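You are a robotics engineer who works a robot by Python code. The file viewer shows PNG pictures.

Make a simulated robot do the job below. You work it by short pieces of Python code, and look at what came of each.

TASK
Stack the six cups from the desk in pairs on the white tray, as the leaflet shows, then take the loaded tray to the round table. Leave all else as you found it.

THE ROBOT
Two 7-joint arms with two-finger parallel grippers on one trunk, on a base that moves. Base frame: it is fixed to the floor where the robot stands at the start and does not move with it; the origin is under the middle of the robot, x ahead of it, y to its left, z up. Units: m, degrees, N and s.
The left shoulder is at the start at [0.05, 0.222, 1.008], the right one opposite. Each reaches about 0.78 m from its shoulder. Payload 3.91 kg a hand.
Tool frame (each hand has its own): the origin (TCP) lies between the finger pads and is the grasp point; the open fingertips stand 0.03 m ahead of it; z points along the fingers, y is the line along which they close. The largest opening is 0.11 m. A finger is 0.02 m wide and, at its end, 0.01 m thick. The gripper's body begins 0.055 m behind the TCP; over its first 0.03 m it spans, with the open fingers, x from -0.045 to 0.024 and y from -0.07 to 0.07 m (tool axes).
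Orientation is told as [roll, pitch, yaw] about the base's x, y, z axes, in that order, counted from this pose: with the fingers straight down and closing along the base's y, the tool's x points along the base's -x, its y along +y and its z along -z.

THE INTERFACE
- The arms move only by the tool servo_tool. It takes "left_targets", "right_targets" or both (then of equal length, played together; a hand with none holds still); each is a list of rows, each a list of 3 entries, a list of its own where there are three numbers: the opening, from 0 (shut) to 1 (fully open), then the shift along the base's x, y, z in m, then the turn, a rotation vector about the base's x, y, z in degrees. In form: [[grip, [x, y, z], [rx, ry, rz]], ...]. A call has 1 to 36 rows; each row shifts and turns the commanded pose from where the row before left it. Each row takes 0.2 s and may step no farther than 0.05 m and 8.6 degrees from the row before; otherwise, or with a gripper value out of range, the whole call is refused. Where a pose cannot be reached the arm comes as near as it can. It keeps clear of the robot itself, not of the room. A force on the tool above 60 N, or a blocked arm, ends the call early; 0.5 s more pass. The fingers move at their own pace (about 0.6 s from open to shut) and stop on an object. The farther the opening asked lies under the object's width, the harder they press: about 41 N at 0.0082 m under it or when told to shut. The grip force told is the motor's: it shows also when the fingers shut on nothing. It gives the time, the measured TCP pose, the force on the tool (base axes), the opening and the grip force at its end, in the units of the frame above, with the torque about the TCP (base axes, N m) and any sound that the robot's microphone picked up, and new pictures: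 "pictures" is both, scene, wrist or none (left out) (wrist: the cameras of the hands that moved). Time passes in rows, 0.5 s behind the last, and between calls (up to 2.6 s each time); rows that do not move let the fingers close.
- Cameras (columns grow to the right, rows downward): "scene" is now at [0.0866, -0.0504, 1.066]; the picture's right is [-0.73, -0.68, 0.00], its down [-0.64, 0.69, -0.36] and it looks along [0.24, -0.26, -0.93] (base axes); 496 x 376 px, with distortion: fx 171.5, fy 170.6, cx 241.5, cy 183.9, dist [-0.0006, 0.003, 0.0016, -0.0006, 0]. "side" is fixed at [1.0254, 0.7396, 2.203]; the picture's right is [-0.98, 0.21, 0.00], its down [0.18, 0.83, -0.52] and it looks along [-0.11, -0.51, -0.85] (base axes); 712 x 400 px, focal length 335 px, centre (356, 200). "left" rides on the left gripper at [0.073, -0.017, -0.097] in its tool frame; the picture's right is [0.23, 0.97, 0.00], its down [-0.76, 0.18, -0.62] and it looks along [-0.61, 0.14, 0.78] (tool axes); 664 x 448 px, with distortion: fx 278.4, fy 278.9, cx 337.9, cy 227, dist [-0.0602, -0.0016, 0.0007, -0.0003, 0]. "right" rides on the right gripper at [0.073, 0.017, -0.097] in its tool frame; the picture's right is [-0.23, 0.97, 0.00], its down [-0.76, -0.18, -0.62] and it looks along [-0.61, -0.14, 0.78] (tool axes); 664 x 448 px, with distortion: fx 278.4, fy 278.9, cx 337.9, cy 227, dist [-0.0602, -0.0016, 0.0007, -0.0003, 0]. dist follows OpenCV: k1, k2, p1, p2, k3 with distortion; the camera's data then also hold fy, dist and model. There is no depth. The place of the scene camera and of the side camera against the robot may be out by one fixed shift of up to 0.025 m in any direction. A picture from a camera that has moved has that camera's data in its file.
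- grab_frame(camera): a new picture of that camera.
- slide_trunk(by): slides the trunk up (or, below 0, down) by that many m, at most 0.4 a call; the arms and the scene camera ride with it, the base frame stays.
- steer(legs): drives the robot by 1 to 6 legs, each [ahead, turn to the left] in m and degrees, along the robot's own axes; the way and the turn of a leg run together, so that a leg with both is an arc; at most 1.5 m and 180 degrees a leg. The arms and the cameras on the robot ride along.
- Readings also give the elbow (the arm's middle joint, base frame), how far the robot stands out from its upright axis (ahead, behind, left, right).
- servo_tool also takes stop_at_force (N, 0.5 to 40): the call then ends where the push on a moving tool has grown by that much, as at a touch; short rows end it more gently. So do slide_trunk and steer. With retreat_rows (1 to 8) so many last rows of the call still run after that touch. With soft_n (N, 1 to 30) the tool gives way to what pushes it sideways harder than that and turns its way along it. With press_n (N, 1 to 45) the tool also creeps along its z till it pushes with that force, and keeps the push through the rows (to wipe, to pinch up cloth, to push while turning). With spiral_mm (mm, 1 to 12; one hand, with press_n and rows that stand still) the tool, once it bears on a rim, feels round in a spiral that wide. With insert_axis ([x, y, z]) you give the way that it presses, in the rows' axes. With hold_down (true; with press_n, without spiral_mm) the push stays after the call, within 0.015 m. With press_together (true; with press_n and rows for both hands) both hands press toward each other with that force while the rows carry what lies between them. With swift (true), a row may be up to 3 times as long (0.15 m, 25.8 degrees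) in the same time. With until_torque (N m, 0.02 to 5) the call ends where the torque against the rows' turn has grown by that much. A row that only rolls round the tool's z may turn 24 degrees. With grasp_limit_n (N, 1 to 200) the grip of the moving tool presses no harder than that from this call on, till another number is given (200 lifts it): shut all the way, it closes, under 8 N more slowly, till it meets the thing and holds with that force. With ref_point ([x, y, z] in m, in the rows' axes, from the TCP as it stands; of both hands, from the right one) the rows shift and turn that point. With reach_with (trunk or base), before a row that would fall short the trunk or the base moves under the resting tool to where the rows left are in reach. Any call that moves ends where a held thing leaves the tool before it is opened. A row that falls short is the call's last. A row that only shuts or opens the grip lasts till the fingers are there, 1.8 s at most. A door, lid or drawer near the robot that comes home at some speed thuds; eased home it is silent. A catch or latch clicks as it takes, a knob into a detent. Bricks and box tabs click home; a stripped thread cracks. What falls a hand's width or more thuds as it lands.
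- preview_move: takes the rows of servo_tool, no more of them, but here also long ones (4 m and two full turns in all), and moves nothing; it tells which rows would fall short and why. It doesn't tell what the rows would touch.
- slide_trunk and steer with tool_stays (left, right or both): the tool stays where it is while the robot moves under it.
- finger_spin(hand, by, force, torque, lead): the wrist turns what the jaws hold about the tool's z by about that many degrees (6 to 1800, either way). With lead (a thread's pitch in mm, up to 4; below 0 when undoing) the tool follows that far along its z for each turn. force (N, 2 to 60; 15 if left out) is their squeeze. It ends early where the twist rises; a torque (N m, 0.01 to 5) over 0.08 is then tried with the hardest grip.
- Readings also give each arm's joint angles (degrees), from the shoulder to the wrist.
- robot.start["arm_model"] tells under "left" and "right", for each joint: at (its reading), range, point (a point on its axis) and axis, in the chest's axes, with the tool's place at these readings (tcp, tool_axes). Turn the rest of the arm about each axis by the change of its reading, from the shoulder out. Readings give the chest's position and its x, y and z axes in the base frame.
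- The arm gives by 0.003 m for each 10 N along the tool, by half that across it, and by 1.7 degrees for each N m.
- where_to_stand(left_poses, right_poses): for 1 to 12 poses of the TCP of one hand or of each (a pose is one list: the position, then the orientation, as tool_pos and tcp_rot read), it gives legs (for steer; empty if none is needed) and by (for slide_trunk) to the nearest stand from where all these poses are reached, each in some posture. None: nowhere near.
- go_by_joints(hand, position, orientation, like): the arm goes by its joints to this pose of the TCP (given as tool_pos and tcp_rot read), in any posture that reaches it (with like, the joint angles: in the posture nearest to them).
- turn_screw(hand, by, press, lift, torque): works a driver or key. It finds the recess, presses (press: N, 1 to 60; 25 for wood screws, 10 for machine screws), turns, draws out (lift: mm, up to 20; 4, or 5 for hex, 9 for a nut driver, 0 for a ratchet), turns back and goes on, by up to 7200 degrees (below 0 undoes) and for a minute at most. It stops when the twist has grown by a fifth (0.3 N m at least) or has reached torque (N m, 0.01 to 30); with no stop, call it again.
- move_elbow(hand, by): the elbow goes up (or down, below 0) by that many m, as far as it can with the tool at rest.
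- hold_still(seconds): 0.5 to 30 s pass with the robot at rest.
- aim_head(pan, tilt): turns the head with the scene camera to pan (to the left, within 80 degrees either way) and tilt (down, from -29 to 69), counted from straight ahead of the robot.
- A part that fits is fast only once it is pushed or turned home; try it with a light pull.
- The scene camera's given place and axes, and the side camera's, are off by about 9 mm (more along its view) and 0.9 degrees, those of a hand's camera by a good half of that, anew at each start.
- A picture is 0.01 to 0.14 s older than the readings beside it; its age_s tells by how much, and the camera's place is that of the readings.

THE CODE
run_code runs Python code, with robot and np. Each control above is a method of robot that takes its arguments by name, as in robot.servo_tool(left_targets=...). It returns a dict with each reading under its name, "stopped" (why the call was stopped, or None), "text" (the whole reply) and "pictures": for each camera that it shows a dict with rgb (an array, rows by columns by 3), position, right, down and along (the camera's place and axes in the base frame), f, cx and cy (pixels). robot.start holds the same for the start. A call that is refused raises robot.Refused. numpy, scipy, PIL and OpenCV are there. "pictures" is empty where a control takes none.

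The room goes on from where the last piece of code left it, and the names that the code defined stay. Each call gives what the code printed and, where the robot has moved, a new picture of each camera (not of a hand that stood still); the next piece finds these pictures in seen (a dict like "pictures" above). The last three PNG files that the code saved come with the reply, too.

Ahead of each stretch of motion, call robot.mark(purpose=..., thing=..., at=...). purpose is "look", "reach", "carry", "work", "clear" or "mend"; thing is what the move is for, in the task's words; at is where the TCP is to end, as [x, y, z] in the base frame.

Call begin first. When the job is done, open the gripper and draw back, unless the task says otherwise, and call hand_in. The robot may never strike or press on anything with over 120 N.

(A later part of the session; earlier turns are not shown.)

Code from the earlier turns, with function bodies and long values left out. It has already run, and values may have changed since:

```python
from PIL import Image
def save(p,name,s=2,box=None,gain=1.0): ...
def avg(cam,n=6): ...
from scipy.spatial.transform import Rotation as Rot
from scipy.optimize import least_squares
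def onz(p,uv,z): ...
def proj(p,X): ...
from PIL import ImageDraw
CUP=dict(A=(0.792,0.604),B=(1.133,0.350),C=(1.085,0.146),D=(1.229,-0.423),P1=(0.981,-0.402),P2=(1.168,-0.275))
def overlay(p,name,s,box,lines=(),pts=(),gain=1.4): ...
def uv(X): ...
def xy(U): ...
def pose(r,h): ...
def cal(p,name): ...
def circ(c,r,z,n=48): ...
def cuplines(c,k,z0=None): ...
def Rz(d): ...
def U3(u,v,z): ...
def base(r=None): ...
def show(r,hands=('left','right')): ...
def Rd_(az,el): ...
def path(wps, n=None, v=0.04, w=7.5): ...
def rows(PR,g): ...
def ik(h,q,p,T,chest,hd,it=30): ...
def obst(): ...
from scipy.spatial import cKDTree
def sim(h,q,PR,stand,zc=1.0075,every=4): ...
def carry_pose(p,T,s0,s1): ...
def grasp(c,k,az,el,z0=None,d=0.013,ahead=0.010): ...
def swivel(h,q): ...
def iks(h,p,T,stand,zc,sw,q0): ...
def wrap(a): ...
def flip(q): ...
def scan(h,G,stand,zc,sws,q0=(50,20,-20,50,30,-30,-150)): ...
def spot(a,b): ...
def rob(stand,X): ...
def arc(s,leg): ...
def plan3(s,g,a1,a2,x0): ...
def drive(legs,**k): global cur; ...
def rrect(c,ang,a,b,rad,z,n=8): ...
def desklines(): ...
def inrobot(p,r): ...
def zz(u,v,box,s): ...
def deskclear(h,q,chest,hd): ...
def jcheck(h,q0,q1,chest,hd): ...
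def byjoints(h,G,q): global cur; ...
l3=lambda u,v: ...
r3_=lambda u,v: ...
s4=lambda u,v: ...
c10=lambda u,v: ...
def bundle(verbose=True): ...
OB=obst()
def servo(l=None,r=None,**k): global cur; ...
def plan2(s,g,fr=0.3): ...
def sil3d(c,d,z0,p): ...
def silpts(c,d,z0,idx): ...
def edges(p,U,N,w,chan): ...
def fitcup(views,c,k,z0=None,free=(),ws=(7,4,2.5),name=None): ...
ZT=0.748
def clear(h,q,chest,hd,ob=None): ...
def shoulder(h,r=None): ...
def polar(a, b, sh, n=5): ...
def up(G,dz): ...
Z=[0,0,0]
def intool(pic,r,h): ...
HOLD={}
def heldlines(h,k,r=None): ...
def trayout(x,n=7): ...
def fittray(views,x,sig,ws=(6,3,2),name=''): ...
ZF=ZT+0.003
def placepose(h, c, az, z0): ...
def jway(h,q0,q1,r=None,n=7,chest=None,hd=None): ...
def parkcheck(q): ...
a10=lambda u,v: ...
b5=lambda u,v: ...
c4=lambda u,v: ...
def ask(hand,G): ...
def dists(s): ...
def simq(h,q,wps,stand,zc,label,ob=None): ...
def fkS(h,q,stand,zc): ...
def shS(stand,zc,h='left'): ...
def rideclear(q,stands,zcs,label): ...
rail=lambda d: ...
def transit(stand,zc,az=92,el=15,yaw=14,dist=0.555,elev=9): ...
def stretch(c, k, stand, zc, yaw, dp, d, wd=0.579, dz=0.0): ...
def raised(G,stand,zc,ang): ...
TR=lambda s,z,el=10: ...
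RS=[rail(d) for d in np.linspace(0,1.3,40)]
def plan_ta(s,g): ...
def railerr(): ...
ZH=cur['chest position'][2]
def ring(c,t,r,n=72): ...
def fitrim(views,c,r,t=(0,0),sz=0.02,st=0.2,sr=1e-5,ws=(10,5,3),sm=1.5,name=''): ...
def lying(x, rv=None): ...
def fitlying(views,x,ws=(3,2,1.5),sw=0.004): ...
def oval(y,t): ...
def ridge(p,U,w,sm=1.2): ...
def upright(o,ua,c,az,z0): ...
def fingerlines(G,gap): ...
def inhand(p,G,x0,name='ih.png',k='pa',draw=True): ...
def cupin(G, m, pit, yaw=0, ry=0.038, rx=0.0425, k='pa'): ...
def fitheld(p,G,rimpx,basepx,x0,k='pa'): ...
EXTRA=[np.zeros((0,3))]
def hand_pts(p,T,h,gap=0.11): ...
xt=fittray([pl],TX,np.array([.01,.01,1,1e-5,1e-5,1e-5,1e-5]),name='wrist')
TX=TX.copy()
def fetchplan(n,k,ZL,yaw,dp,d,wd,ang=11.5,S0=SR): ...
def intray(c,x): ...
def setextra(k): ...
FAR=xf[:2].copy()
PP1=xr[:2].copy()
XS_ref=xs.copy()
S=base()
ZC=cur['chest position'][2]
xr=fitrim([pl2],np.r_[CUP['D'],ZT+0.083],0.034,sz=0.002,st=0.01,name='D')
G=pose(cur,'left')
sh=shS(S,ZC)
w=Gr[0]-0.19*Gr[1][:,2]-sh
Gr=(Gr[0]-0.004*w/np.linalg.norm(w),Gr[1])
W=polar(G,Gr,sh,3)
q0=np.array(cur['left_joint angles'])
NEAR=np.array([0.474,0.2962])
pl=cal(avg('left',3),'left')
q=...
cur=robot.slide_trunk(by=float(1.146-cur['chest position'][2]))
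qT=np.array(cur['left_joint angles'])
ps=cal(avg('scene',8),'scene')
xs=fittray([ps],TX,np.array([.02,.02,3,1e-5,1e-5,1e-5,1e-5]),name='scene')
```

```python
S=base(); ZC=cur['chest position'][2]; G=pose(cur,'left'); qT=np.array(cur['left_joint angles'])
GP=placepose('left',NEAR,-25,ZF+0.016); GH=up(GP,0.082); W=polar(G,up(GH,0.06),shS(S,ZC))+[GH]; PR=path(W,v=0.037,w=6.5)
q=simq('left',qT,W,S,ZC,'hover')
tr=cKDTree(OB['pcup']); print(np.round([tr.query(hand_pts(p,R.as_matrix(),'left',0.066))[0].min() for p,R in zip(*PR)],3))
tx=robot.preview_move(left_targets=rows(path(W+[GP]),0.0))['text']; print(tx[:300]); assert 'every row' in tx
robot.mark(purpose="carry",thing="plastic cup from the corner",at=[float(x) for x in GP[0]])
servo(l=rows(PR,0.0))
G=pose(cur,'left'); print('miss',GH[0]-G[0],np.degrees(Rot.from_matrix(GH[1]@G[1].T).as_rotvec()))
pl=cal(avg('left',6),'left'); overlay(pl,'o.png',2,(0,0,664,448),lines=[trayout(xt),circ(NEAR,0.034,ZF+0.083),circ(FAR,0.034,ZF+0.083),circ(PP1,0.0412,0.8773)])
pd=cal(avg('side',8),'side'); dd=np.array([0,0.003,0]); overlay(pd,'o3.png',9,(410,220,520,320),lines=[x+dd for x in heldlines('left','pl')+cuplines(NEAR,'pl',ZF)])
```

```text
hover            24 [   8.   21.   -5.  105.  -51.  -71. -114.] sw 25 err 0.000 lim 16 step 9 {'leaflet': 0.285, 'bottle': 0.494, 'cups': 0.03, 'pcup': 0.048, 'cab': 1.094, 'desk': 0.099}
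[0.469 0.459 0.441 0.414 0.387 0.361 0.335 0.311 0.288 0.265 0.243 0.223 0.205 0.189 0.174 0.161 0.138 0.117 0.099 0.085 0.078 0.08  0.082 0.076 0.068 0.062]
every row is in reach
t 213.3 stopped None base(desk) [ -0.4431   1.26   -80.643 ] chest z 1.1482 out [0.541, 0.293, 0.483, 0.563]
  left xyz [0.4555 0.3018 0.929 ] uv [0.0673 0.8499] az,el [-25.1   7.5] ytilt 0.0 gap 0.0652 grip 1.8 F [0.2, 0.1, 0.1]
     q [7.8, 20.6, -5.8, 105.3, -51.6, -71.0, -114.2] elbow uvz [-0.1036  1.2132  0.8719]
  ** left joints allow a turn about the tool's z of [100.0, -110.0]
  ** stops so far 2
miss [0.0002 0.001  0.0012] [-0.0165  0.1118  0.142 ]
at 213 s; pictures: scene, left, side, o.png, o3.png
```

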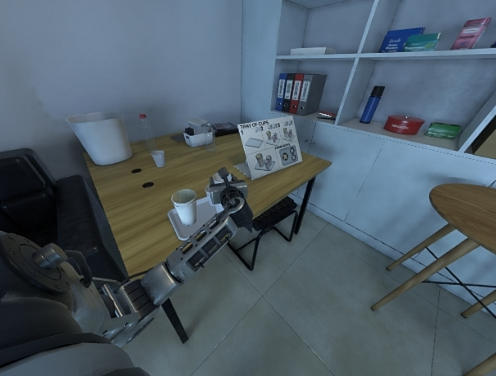

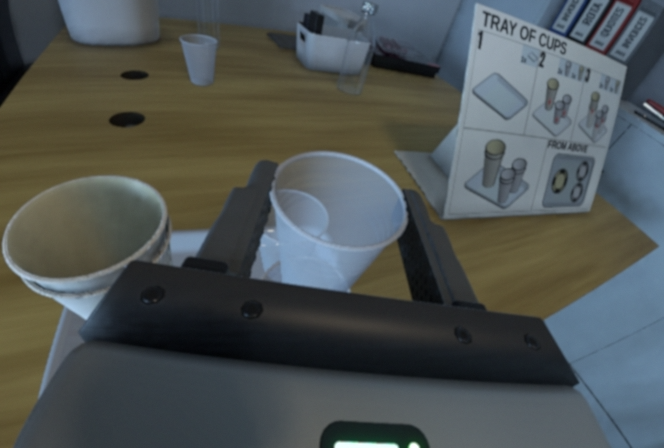

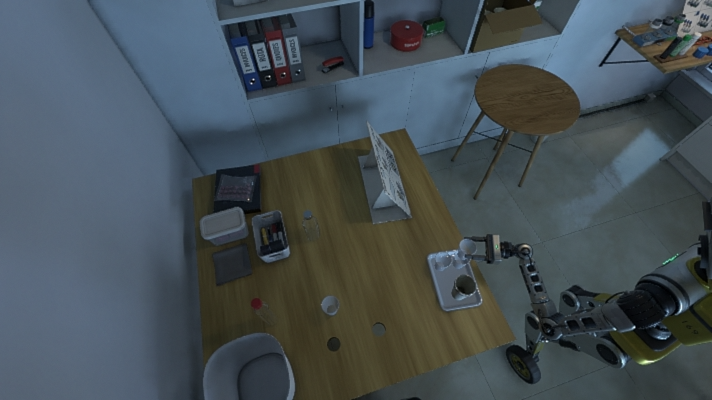

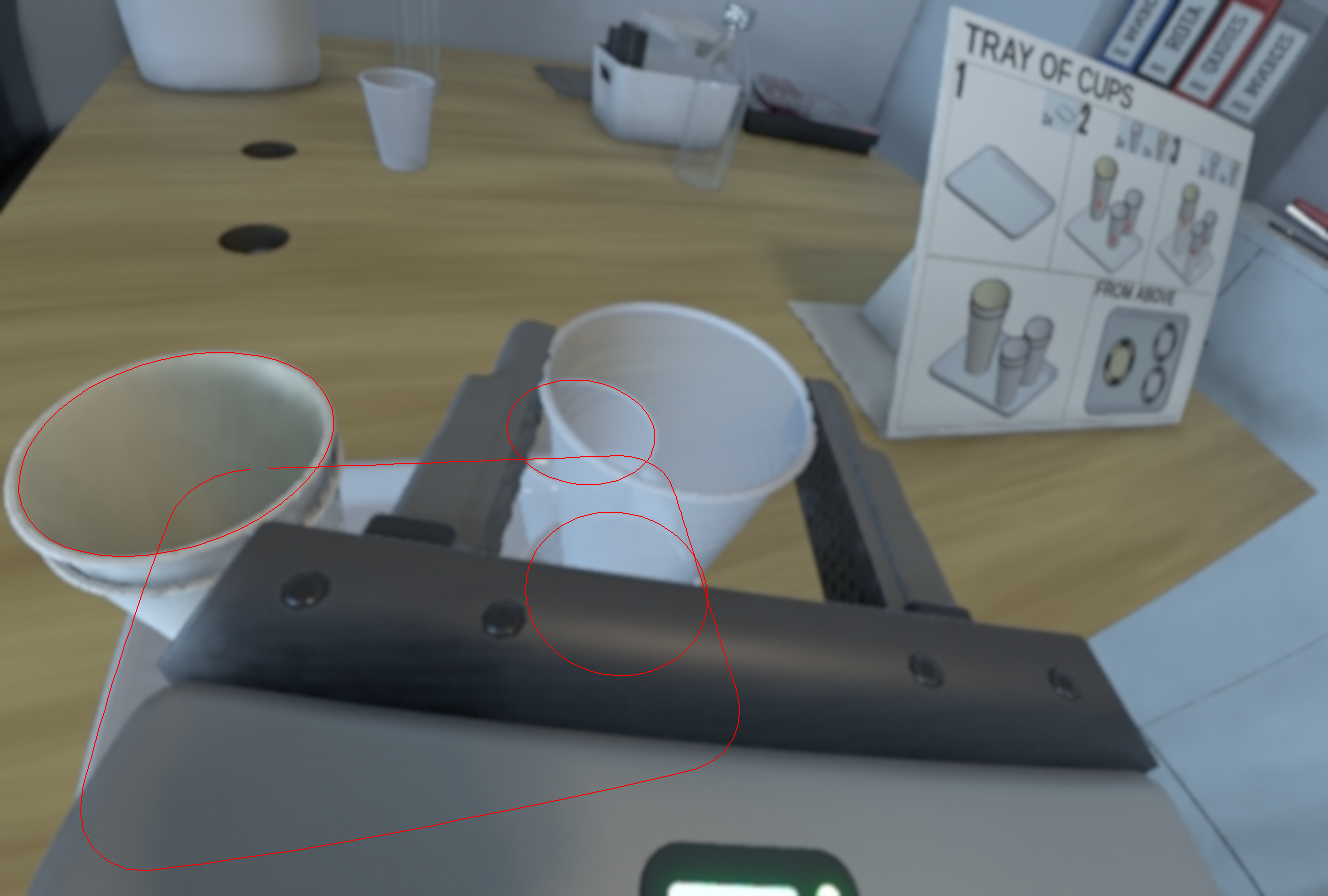

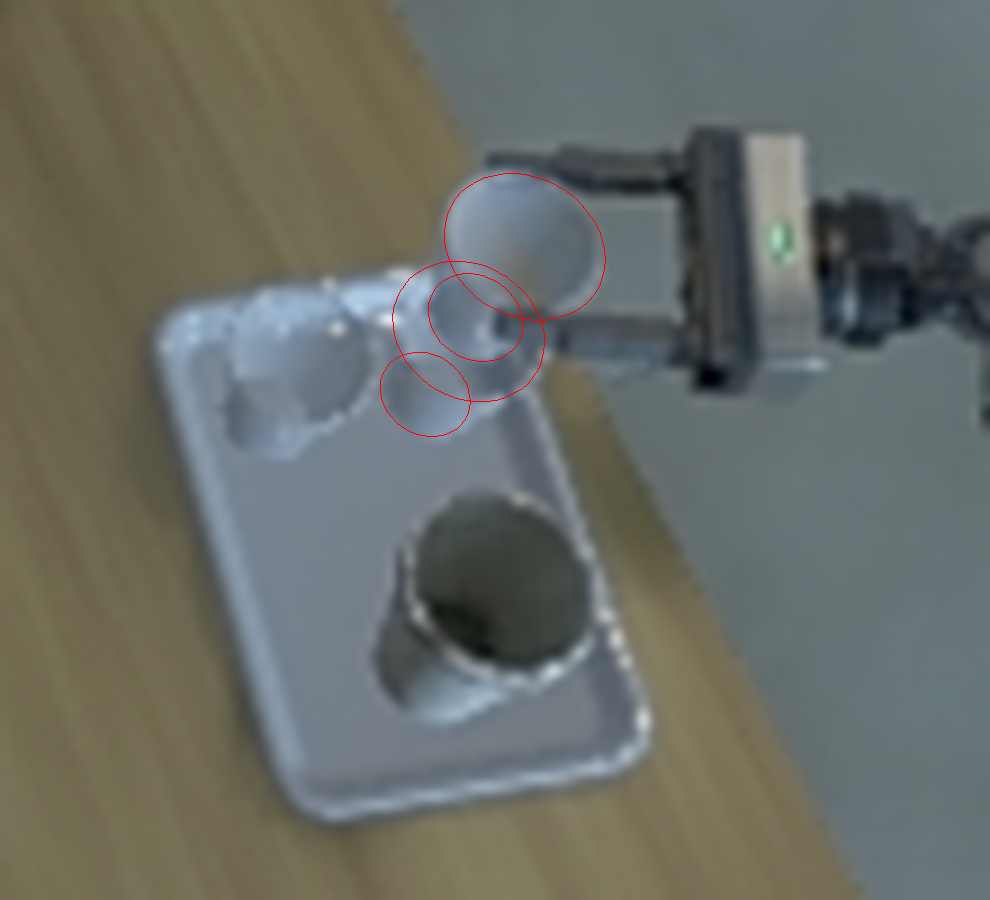

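```python
save(pl,'l0.png',6,box=(240,220,380,300),gain=0.6)
servo(l=rows(path([G,(G[0]+[0,0.0005,-0.066],G[1])],v=0.018),0.0))
servo(l=[[0.0,[0,0,-0.004],Z]]*5,stop_at_force=1.5)
G=pose(cur,'left'); print('base of held cup',G[0]+G[1]@HOLD['left'][0])
pl=cal(avg('left',4),'left'); overlay(pl,'o.png',3,(180,100,520,340),lines=[circ(NEAR,0.034,ZF+0.083)])
pd=cal(avg('side',6),'side'); overlay(pd,'o3.png',9,(410,220,520,320),lines=[])
```

```text
t 215.0 stopped None base(desk) [ -0.4431   1.26   -80.643 ] chest z 1.1482 out [0.54, 0.293, 0.485, 0.563]
  left xyz [0.4557 0.3046 0.8621] uv [0.0678 0.8527] az,el [-25.    7.6] ytilt -0.0 gap 0.0653 grip 1.8 F [-0.8, 0.8, -0.6]
     q [4.9, 19.6, -7.7, 95.6, -58.0, -66.0, -101.9] elbow uvz [-0.1099  1.2209  0.8667]
  ** left joints allow a turn about the tool's z of [100.0, -140.0]
  ** stops so far 2
t 216.6 stopped stopped in row 5 (left hand): the force on the tool changed by as much as was asked; the commanded pose now lies on the row's line, as far along as the tool got base(desk) [ -0.4431   1.26   -80.643 ] chest z 1.1482 out [0.54, 0.293, 0.485, 0.563]
  left xyz [0.457 0.304 0.851] uv [0.069  0.8519] az,el [-25.3   7.6] ytilt -0.0 gap 0.0652 grip 1.9 F [0.1, -0.2, -0.1]
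     q [4.8, 19.3, -8.1, 93.4, -59.3, -65.2, -99.4] elbow uvz [-0.1119  1.2197  0.8662]
  ** left joints allow a turn about the tool's z of [100.0, -160.0]
  ** stops so far 2
  ** stopped in row 5 (left hand) the force on the tool changed by as much as was asked; the commanded pose now lies on the row's line, as far along as the tool got
base of held cup [0.4753 0.2974 0.7698]
at 217 s; pictures: scene, left, side, l0.png, o.png, o3.png
```

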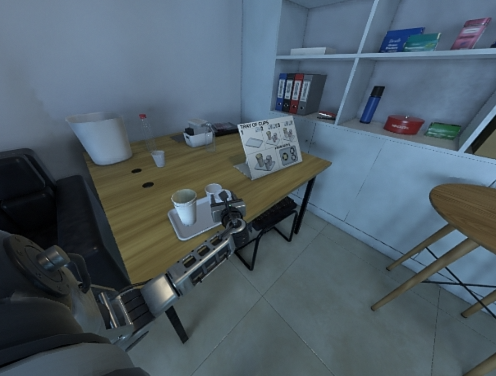

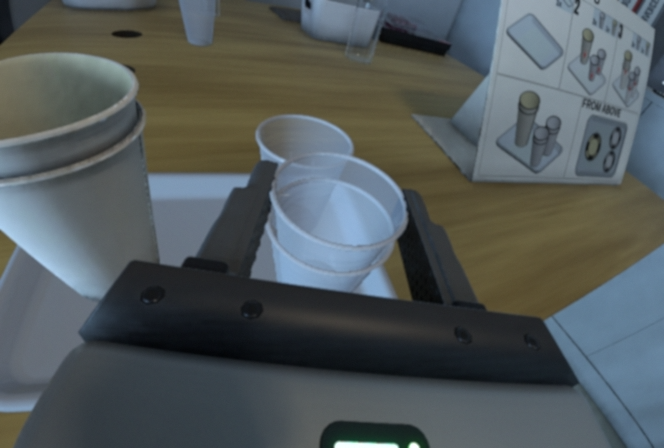

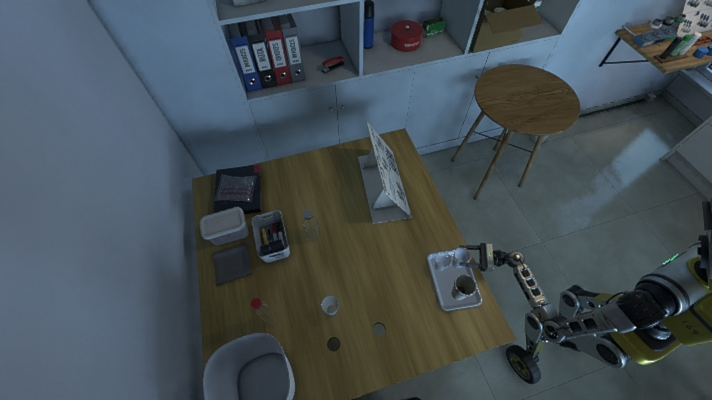

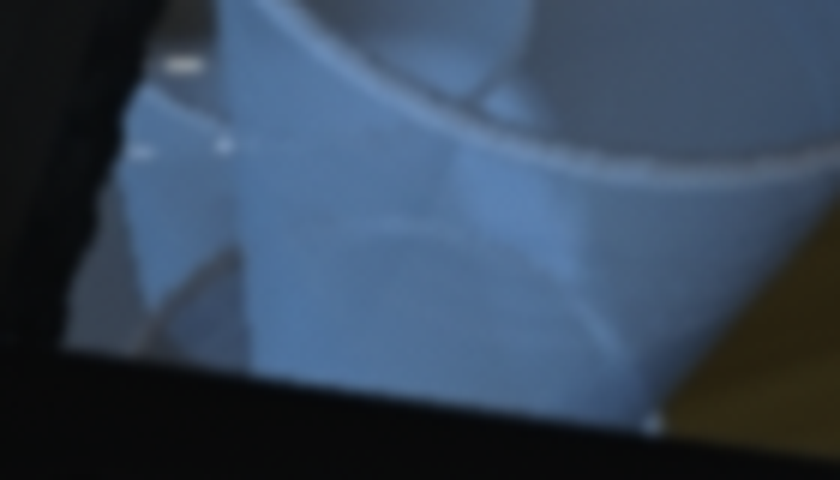

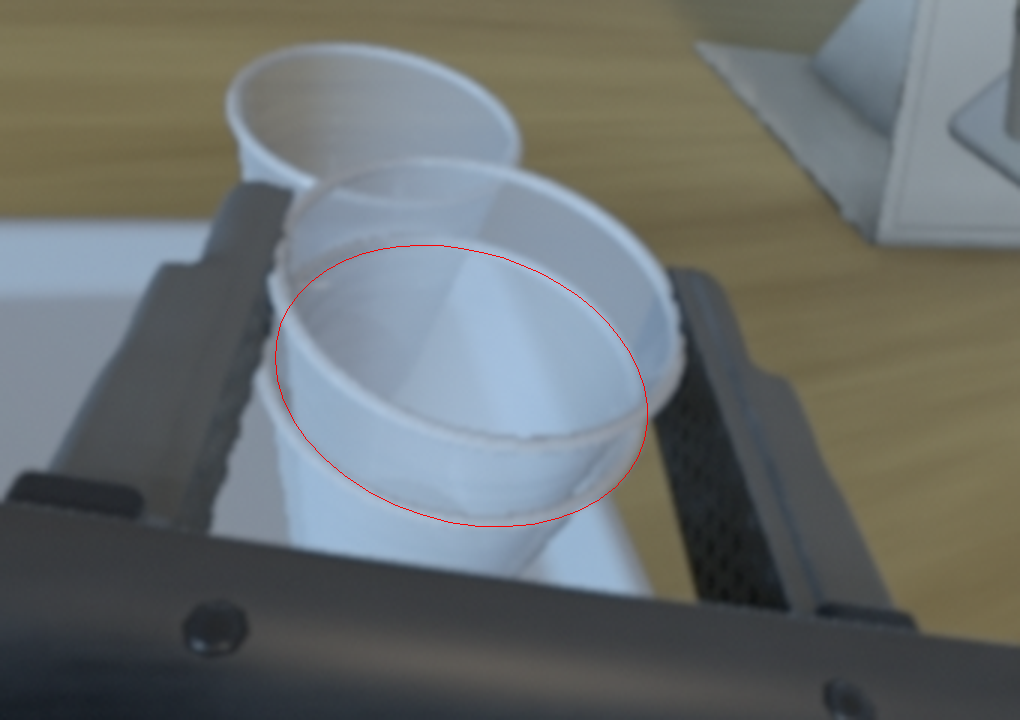

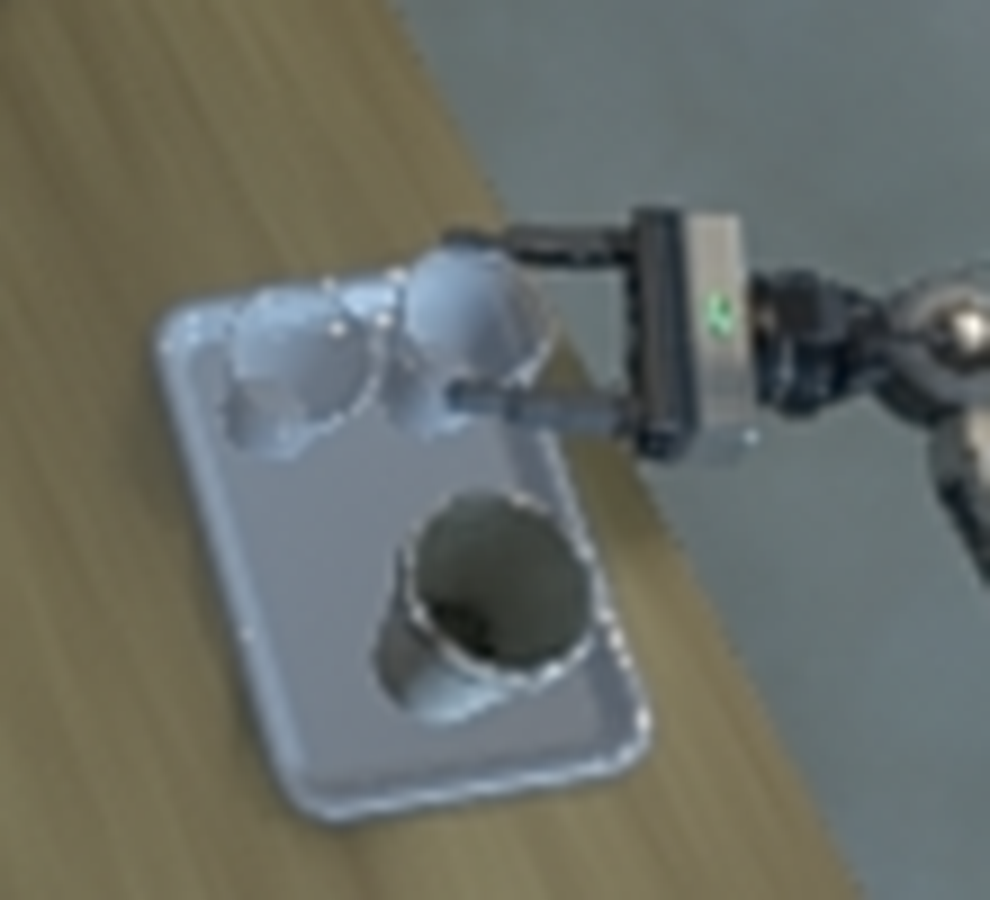

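```python
plA=pl
GB=(G[0]-0.045*G[1][:,2]+[0,0,0.04],G[1])
robot.mark(purpose="clear",thing="plastic cup from the corner",at=[float(x) for x in GB[0]])
servo(l=[[0.9,Z,Z]]+rows(path([G,GB],v=0.025),0.9))
EXTRA[0]=np.zeros((0,3))
pl=cal(avg('left',6),'left'); G=pose(cur,'left')
xu=fitrim([pl],np.r_[NEAR,ZF+0.094],0.034,sz=0.01,st=0.1,ws=(6,4,2),name='upper near')
xf=fitrim([pl,plA],np.r_[FAR,ZF+0.082],0.034,sz=0.002,st=0.01,ws=(5,3,2),name='far')
overlay(pl,'o.png',4,(200,120,460,320),lines=[circ(xu,0.034,xu[2]),circ(xf,0.034,xf[2])])
save(pl,'l.png',4,box=(200,120,460,320),gain=1.0)
```

```text
t 218.5 stopped None base(desk) [ -0.4431   1.26   -80.643 ] chest z 1.1482 out [0.528, 0.293, 0.458, 0.563]
  left xyz [0.4152 0.3189 0.895 ] uv [0.0288 0.8707] az,el [-25.3   7.6] ytilt -0.0 gap 0.0987 grip 0.1 F [-0.5, -0.5, -0.4]
     q [1.8, 17.3, -9.4, 107.3, -58.7, -72.6, -109.0] elbow uvz [-0.1228  1.233   0.8645]
  ** left joints allow a turn about the tool's z of [140.0, -120.0]
  ** stops so far 2
rim upper near c [0.4802 0.2937 0.8401] uv [0.0911 0.8395] tilt deg [-7.3  6. ] r 0.0340 med 0.40 [45]
rim far c [0.5569 0.2939 0.8339] uv [0.1675 0.8324] tilt deg [-0.7  0.2] r 0.0340 med 0.25 [61, 64]
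at 218 s; pictures: scene, left, side, o.png, l.png
```

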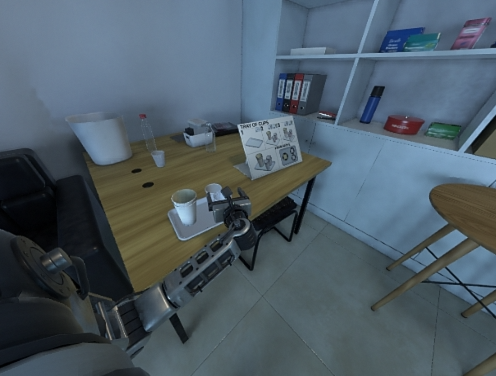

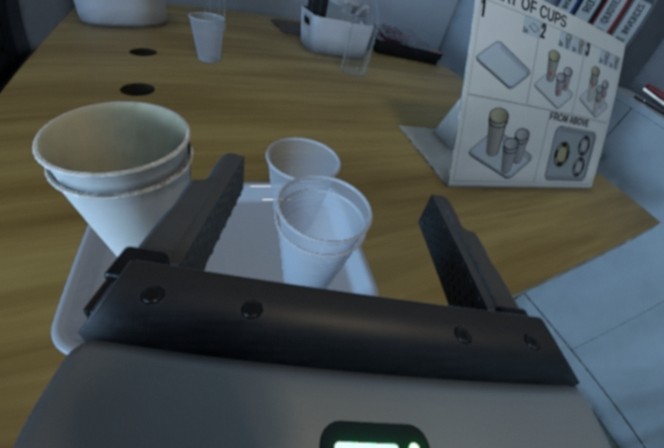

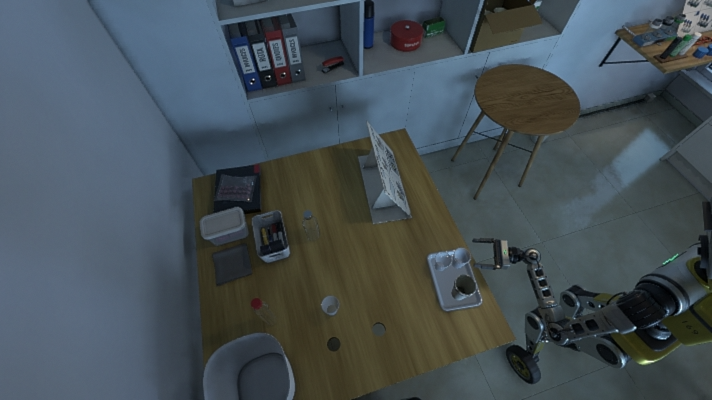

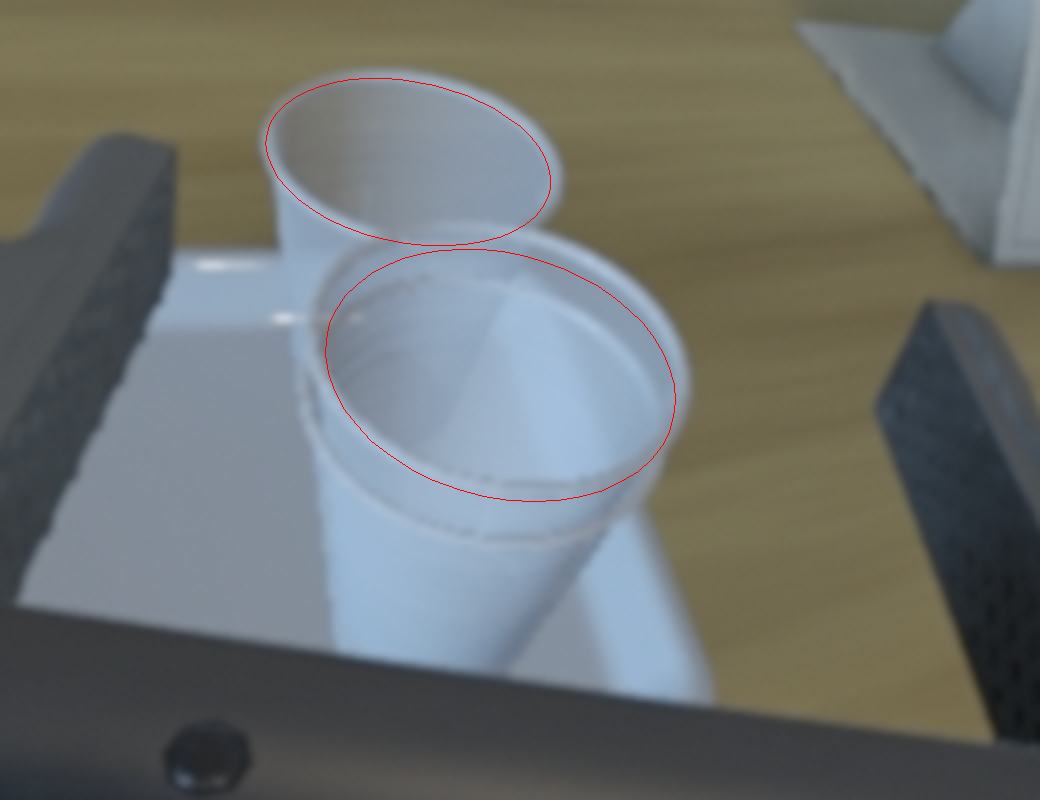

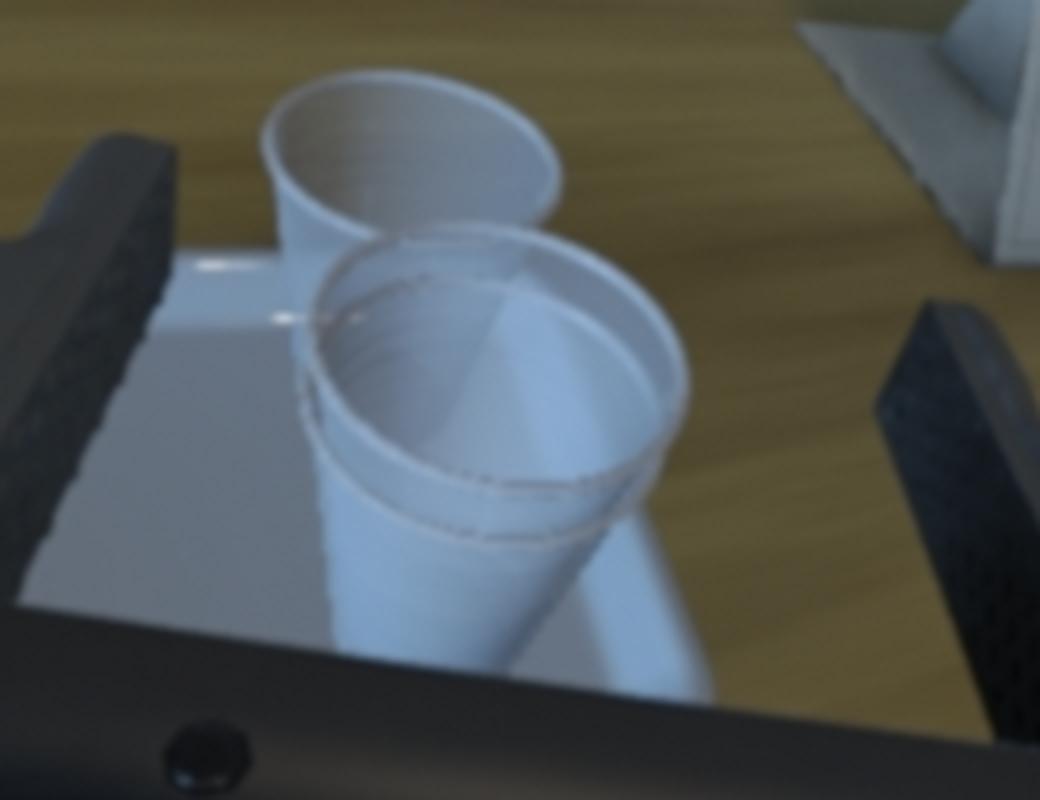

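```python
def fitpx(p,px,x0,r=0.034,free=(0,1,2,3,4)):
    x0=np.array(x0,float); free=list(free)
    def f(y):
        x=x0.copy(); x[free]=y; U=proj(p,ring(x[:3],x[3:5],r)); U=np.vstack([U,U[:1]]); n=len(U)
        U=np.array([np.interp(np.linspace(0,n-1,3000),np.arange(n),U[:,i]) for i in (0,1)]).T
        return cKDTree(U).query(px)[0]
    s=least_squares(f,x0[free],x_scale=np.array([.001,.001,.001,.02,.02])[free],diff_step=None); x=x0.copy(); x[free]=s.x
    print(x[:3],np.degrees(x[3:5]).round(1),s.fun.round(1)); return x
cv=lambda L:np.array([zz(u,v,(200,120,460,320),4) for u,v in L])
U_=fitpx(pl,cv([(460,226),(560,245),(640,295),(683,380),(660,445),(600,480),(520,490),(430,465),(350,405),(315,320),(350,258)]),np.r_[NEAR,ZF+0.097,0,0])
L_=fitpx(pl,cv([(440,278),(560,303),(630,360),(600,528),(520,543),(430,525),(350,478),(308,410),(350,312)]),np.r_[NEAR,ZF+0.083,0,0])
FAR=xf[:2].copy(); NEAR=L_[:2].copy(); print(uv(CUP['B']),base(),cur['trunk travel left (down, up)'])
for n in ('where_to_stand',): pass
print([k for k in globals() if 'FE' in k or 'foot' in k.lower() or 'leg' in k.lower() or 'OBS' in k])
```

```text
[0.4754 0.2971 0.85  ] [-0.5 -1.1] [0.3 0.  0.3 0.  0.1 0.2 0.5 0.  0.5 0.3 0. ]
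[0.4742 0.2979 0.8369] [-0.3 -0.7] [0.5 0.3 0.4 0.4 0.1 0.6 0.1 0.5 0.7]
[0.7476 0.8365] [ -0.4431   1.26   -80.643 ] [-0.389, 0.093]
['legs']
at 218 s; pictures: none, as the robot has not moved
```

```python
pd=cal(avg('side',6),'side'); ps=cal(avg('scene',6),'scene')
S=base(); ZC=cur['chest position'][2]
xB=fitcup([pd,pl],CUP['B'],'pl',name='B')
axis=[np.r_[xy(S[:2]),z] for z in np.arange(0.3,1.2,0.1)]
def rc(r,z): return circ(xy(S[:2]),r,z)
overlay(pd,'o.png',5,(480,180,712,400),lines=[np.array(axis),rc(0.19,0.75)],pts=axis)
overlay(pd,'o2.png',5,(180,250,420,400),lines=[circ(xy([1.03,1.06]),0.14,0.99),circ(xy([0.95,0.86]),0.03,ZT),circ(xy([0.95,0.86]),0.015,0.97)]+cuplines(xB,'pl'))
overlay(ps,'o3.png',6,(40,90,220,220),lines=[circ(xy([1.03,1.06]),0.14,0.99),circ(xy([0.95,0.86]),0.03,ZT),circ(xy([0.95,0.86]),0.015,0.97)]+cuplines(xB,'pl'))
```

```text
fit B xy [1.0748 0.3755] uv [0.6909 0.8645] r,rb,h,z0 [0.0357 0.0222 0.083  0.748 ] med px 0.85 n 95
at 218 s; pictures: o.png, o2.png, o3.png
```

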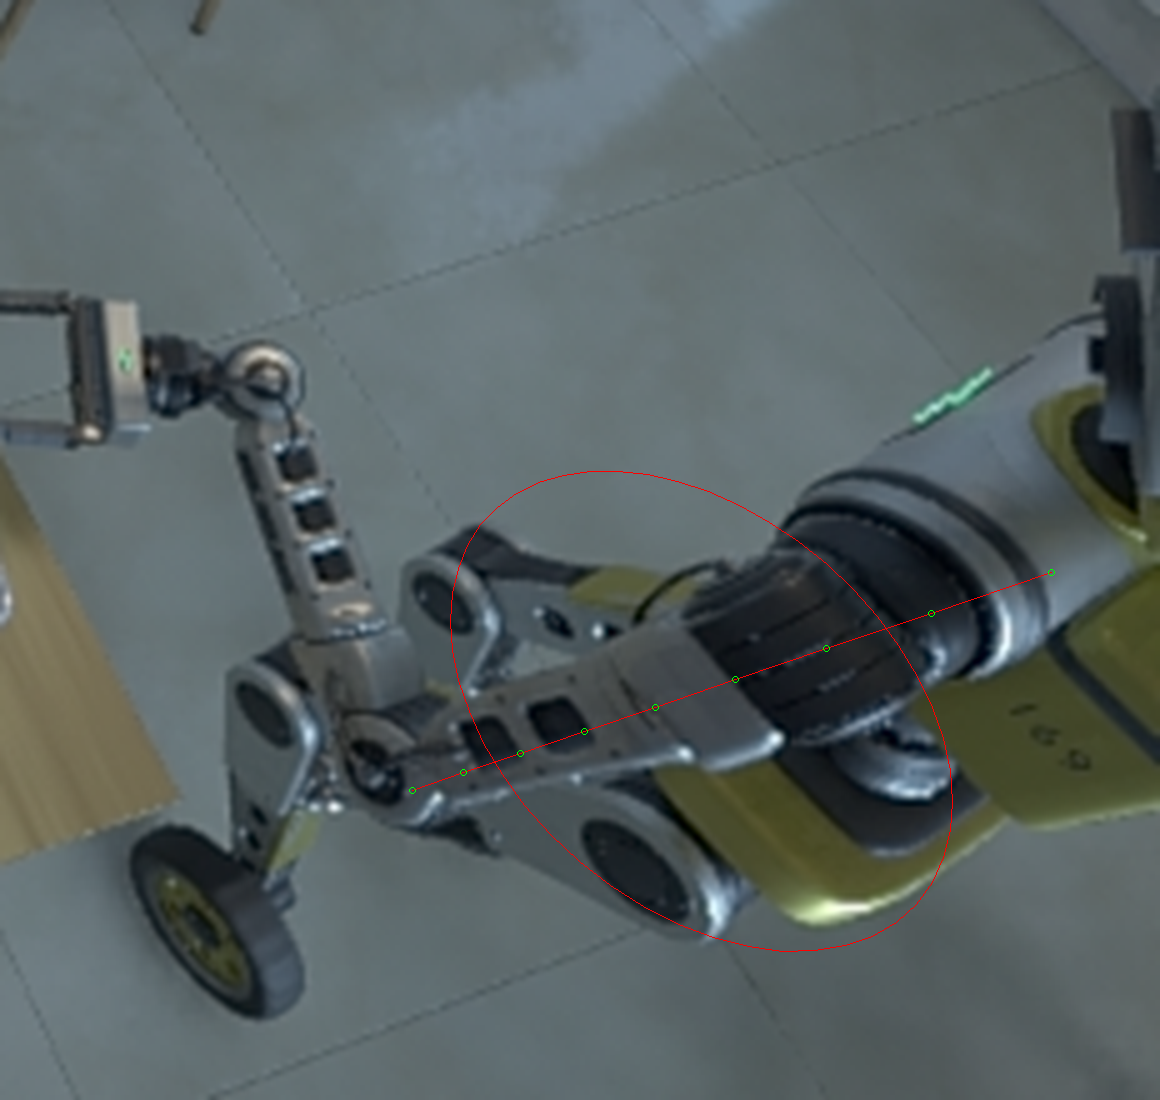

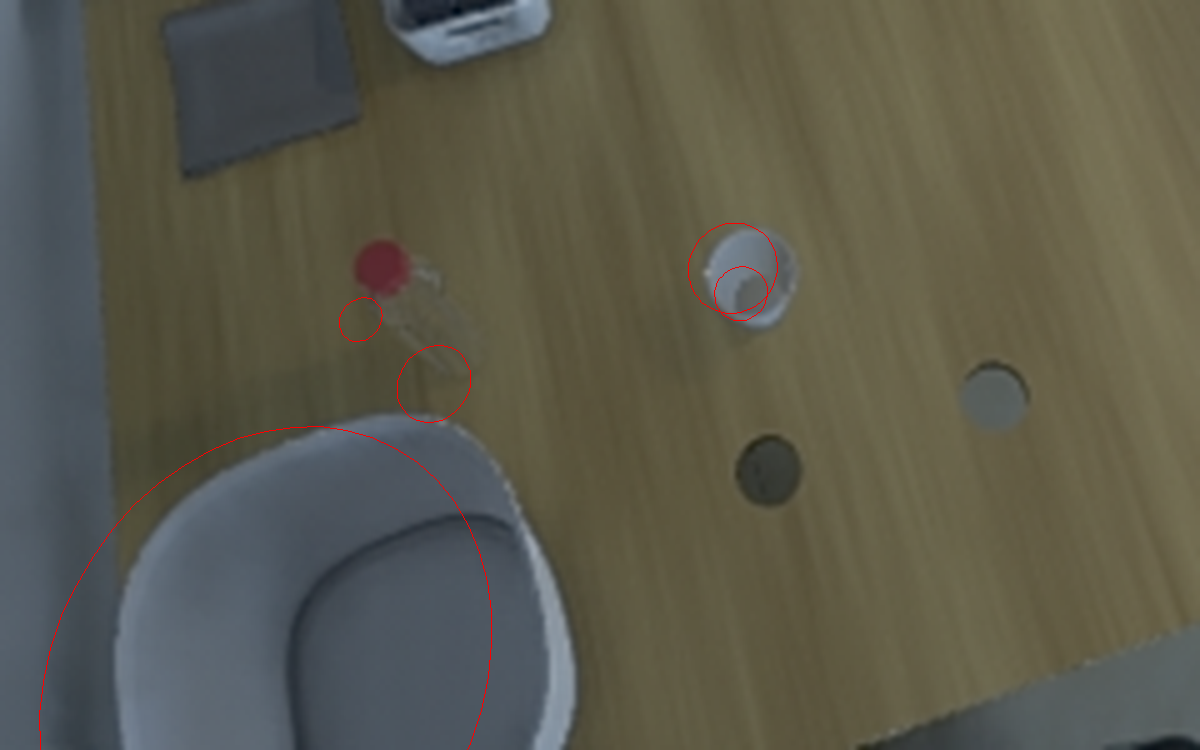

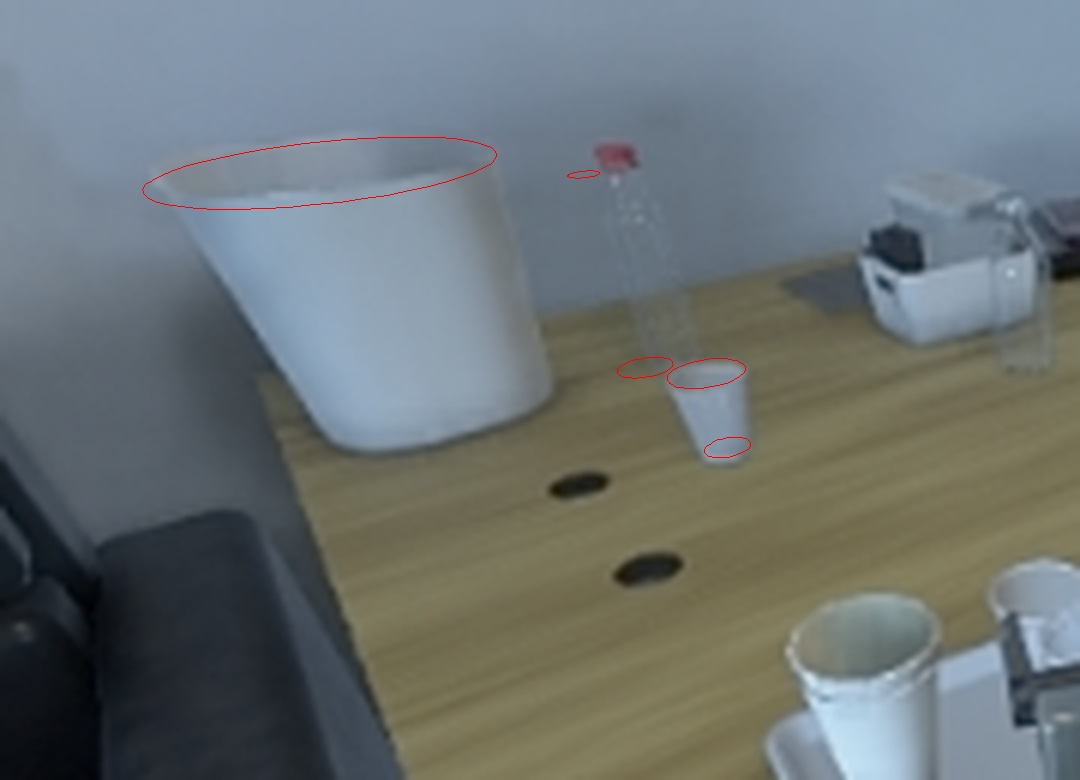

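```python
p0=cal(robot.start['pictures']['side'],'side')
overlay(p0,'o.png',4,(180,130,520,400),lines=cuplines(CUP['B'],'pl')+cuplines(CUP['A'],'pl')+cuplines(CUP['C'],'pl'))
overlay(pd,'o2.png',4,(180,130,520,400),lines=cuplines(CUP['B'],'pl'))
```

```text
at 218 s; pictures: o.png, o2.png
```

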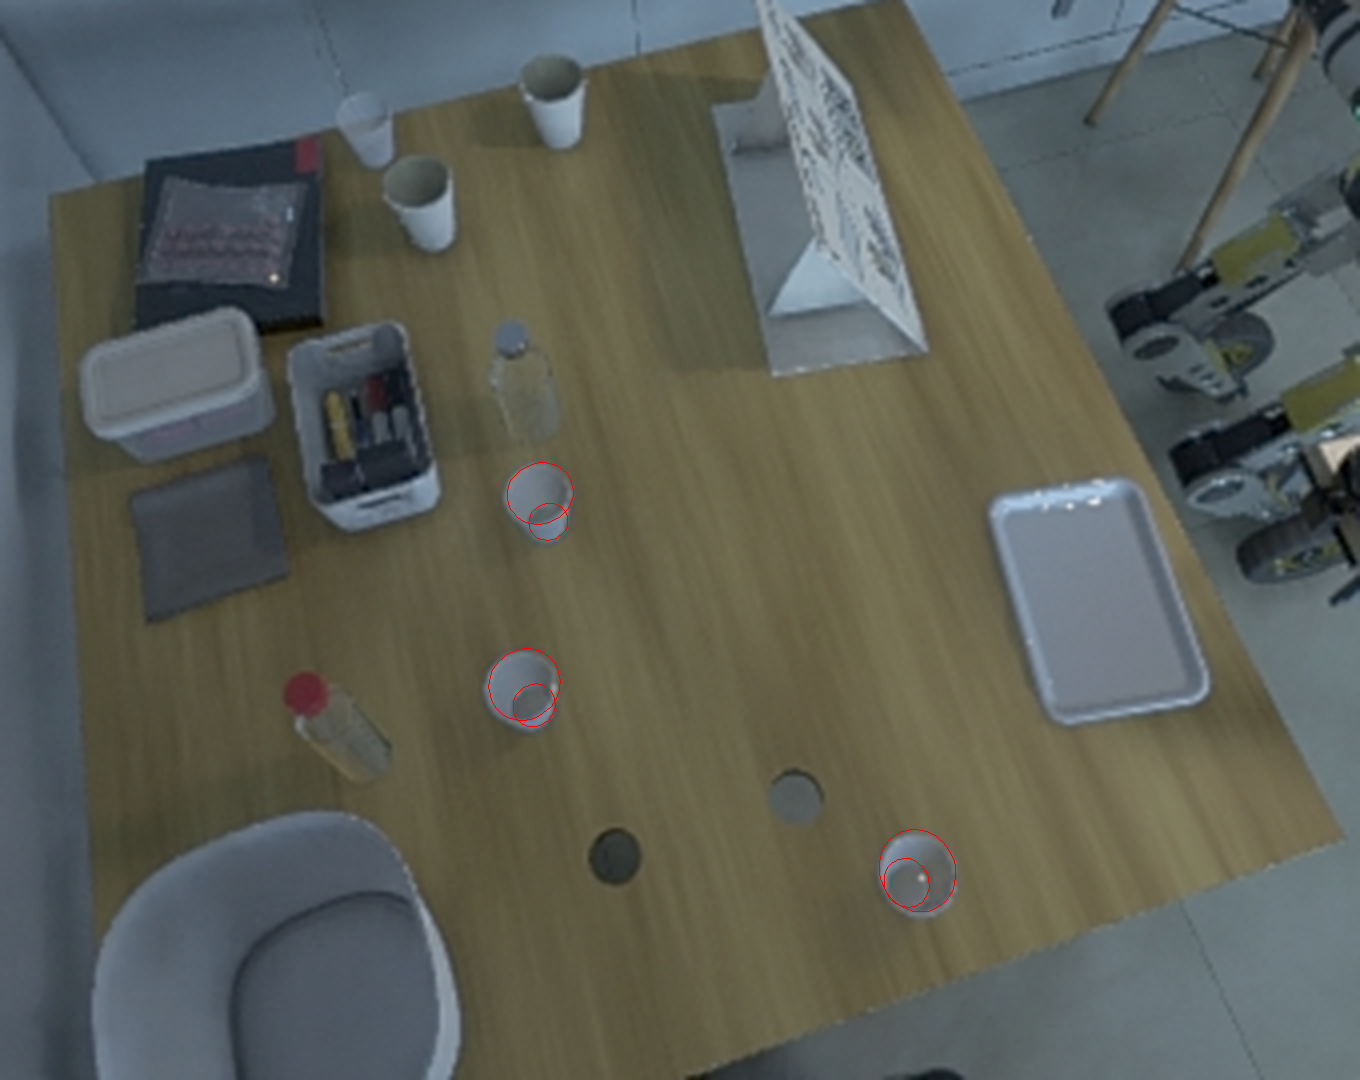

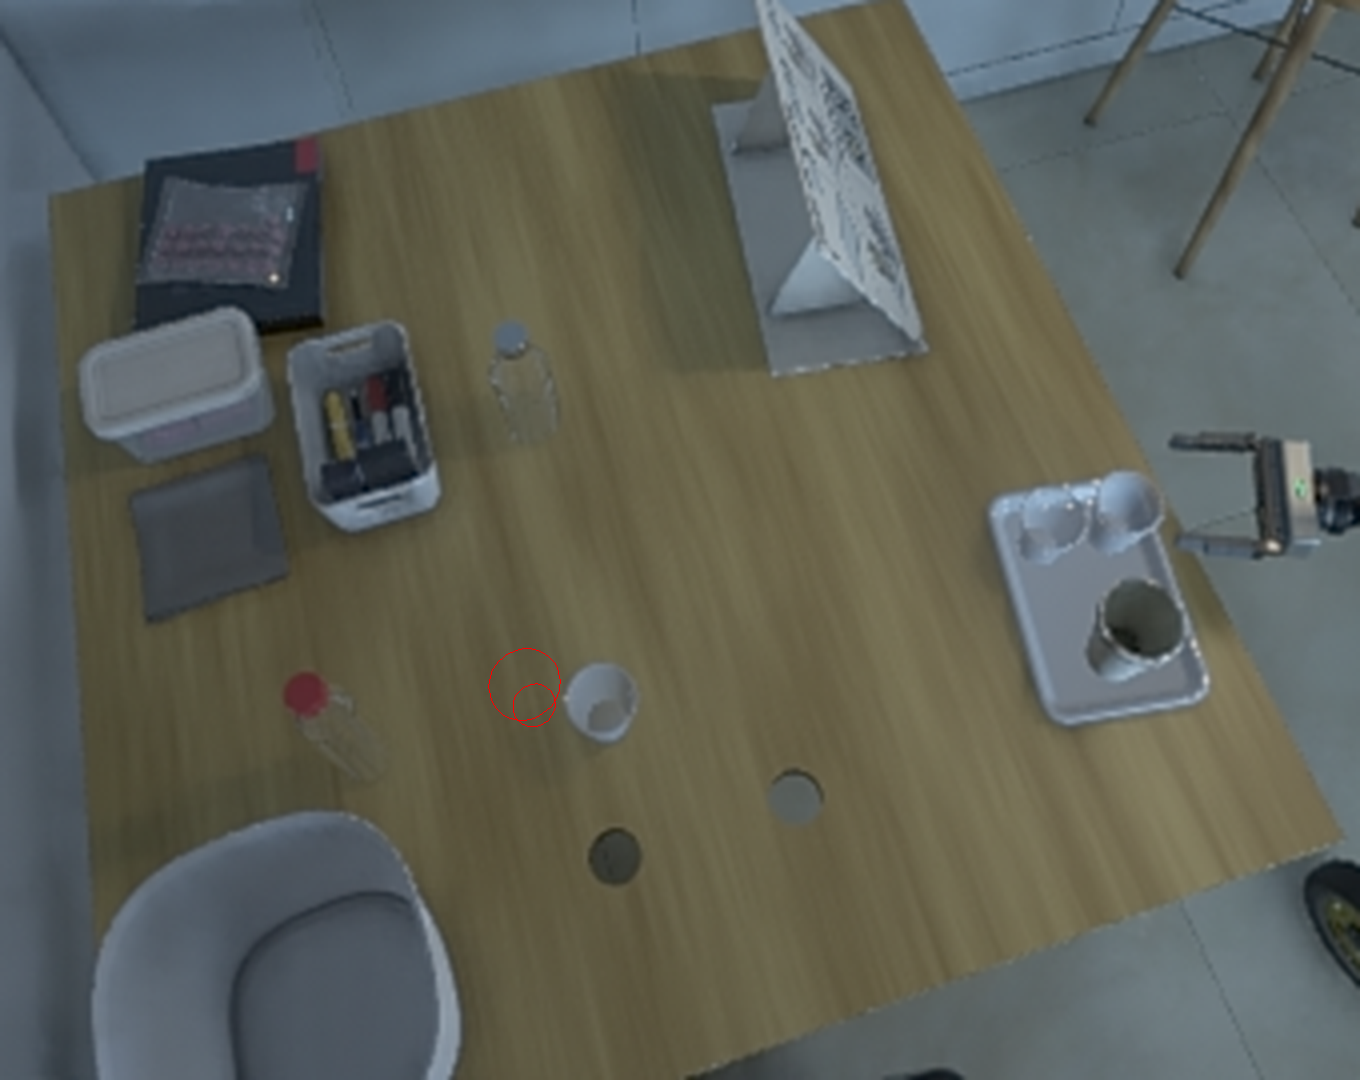

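```python
found=[]
def scan(nm,o,dep=0):
    if isinstance(o,dict):
        if 'rgb' in o and hasattr(o['rgb'],'shape') and o['rgb'].shape[:2]==(400,712): found.append((nm,o))
        elif dep<3:
            for k,v in list(o.items()):
                if isinstance(v,(dict,list)): scan(nm+'.'+str(k),v,dep+1)
    elif isinstance(o,list) and dep<3 and len(o)<50:
        for i,v in enumerate(o):
            if isinstance(v,(dict,list)): scan(nm+'.%d'%i,v,dep+1)
for k,v in list(globals().items()):
    if k not in('found','__builtins__') and isinstance(v,(dict,list)): scan(k,v)
print([n for n,o in found])
tiles=[]
for n,o in found[:12]:
    im=Image.fromarray(np.clip(255*(np.clip(o['rgb'],0,255)/255.)**(1/1.4),0,255).astype(np.uint8)).crop((200,100,560,400)); ImageDraw.Draw(im).text((3,3),n,fill=(255,255,0)); tiles.append(im)
M=Image.new('RGB',(360*4,300*((len(tiles)+3)//4)))
for i,t in enumerate(tiles): M.paste(t,(360*(i%4),300*(i//4)))
M.save('m.png')
c0=onz(pd,zz(601,700,(180,130,520,400),4),ZT+0.083); print(c0)
xB=fitrim([pd],np.r_[np.ravel(c0)[:2],ZT+0.083],0.034,sz=1e-5,st=1e-5,ws=(3,2,1.5),sm=0.7,name='B side')
xB2=fitcup([pd,pl,plA],xB[:2],'pl',ws=(3,2,1.5),name='B')
overlay(pl,'o.png',8,(160,0,260,80),lines=cuplines(xB2,'pl'))
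```

```text
['seen.side', 'p', 'P0.side', 'D1', 'st.pictures.side', 'Dc', 'D2', 'V1', 'V2', 'D3', 'TV.7', 'p0', 'D4', 'D4c', 'D5', 'D5c', 'D6', 'pd']
[1.0614 0.3845 0.831 ]
rim B side c [1.0592 0.3847 0.831 ] uv [0.6762 0.8752] tilt deg [ 0. -0.] r 0.0340 med 0.25 [72]
fit B xy [1.0621 0.3835] uv [0.6789 0.8737] r,rb,h,z0 [0.0357 0.0222 0.083  0.748 ] med px 0.51 n 161
at 218 s; pictures: m.png, o.png
```

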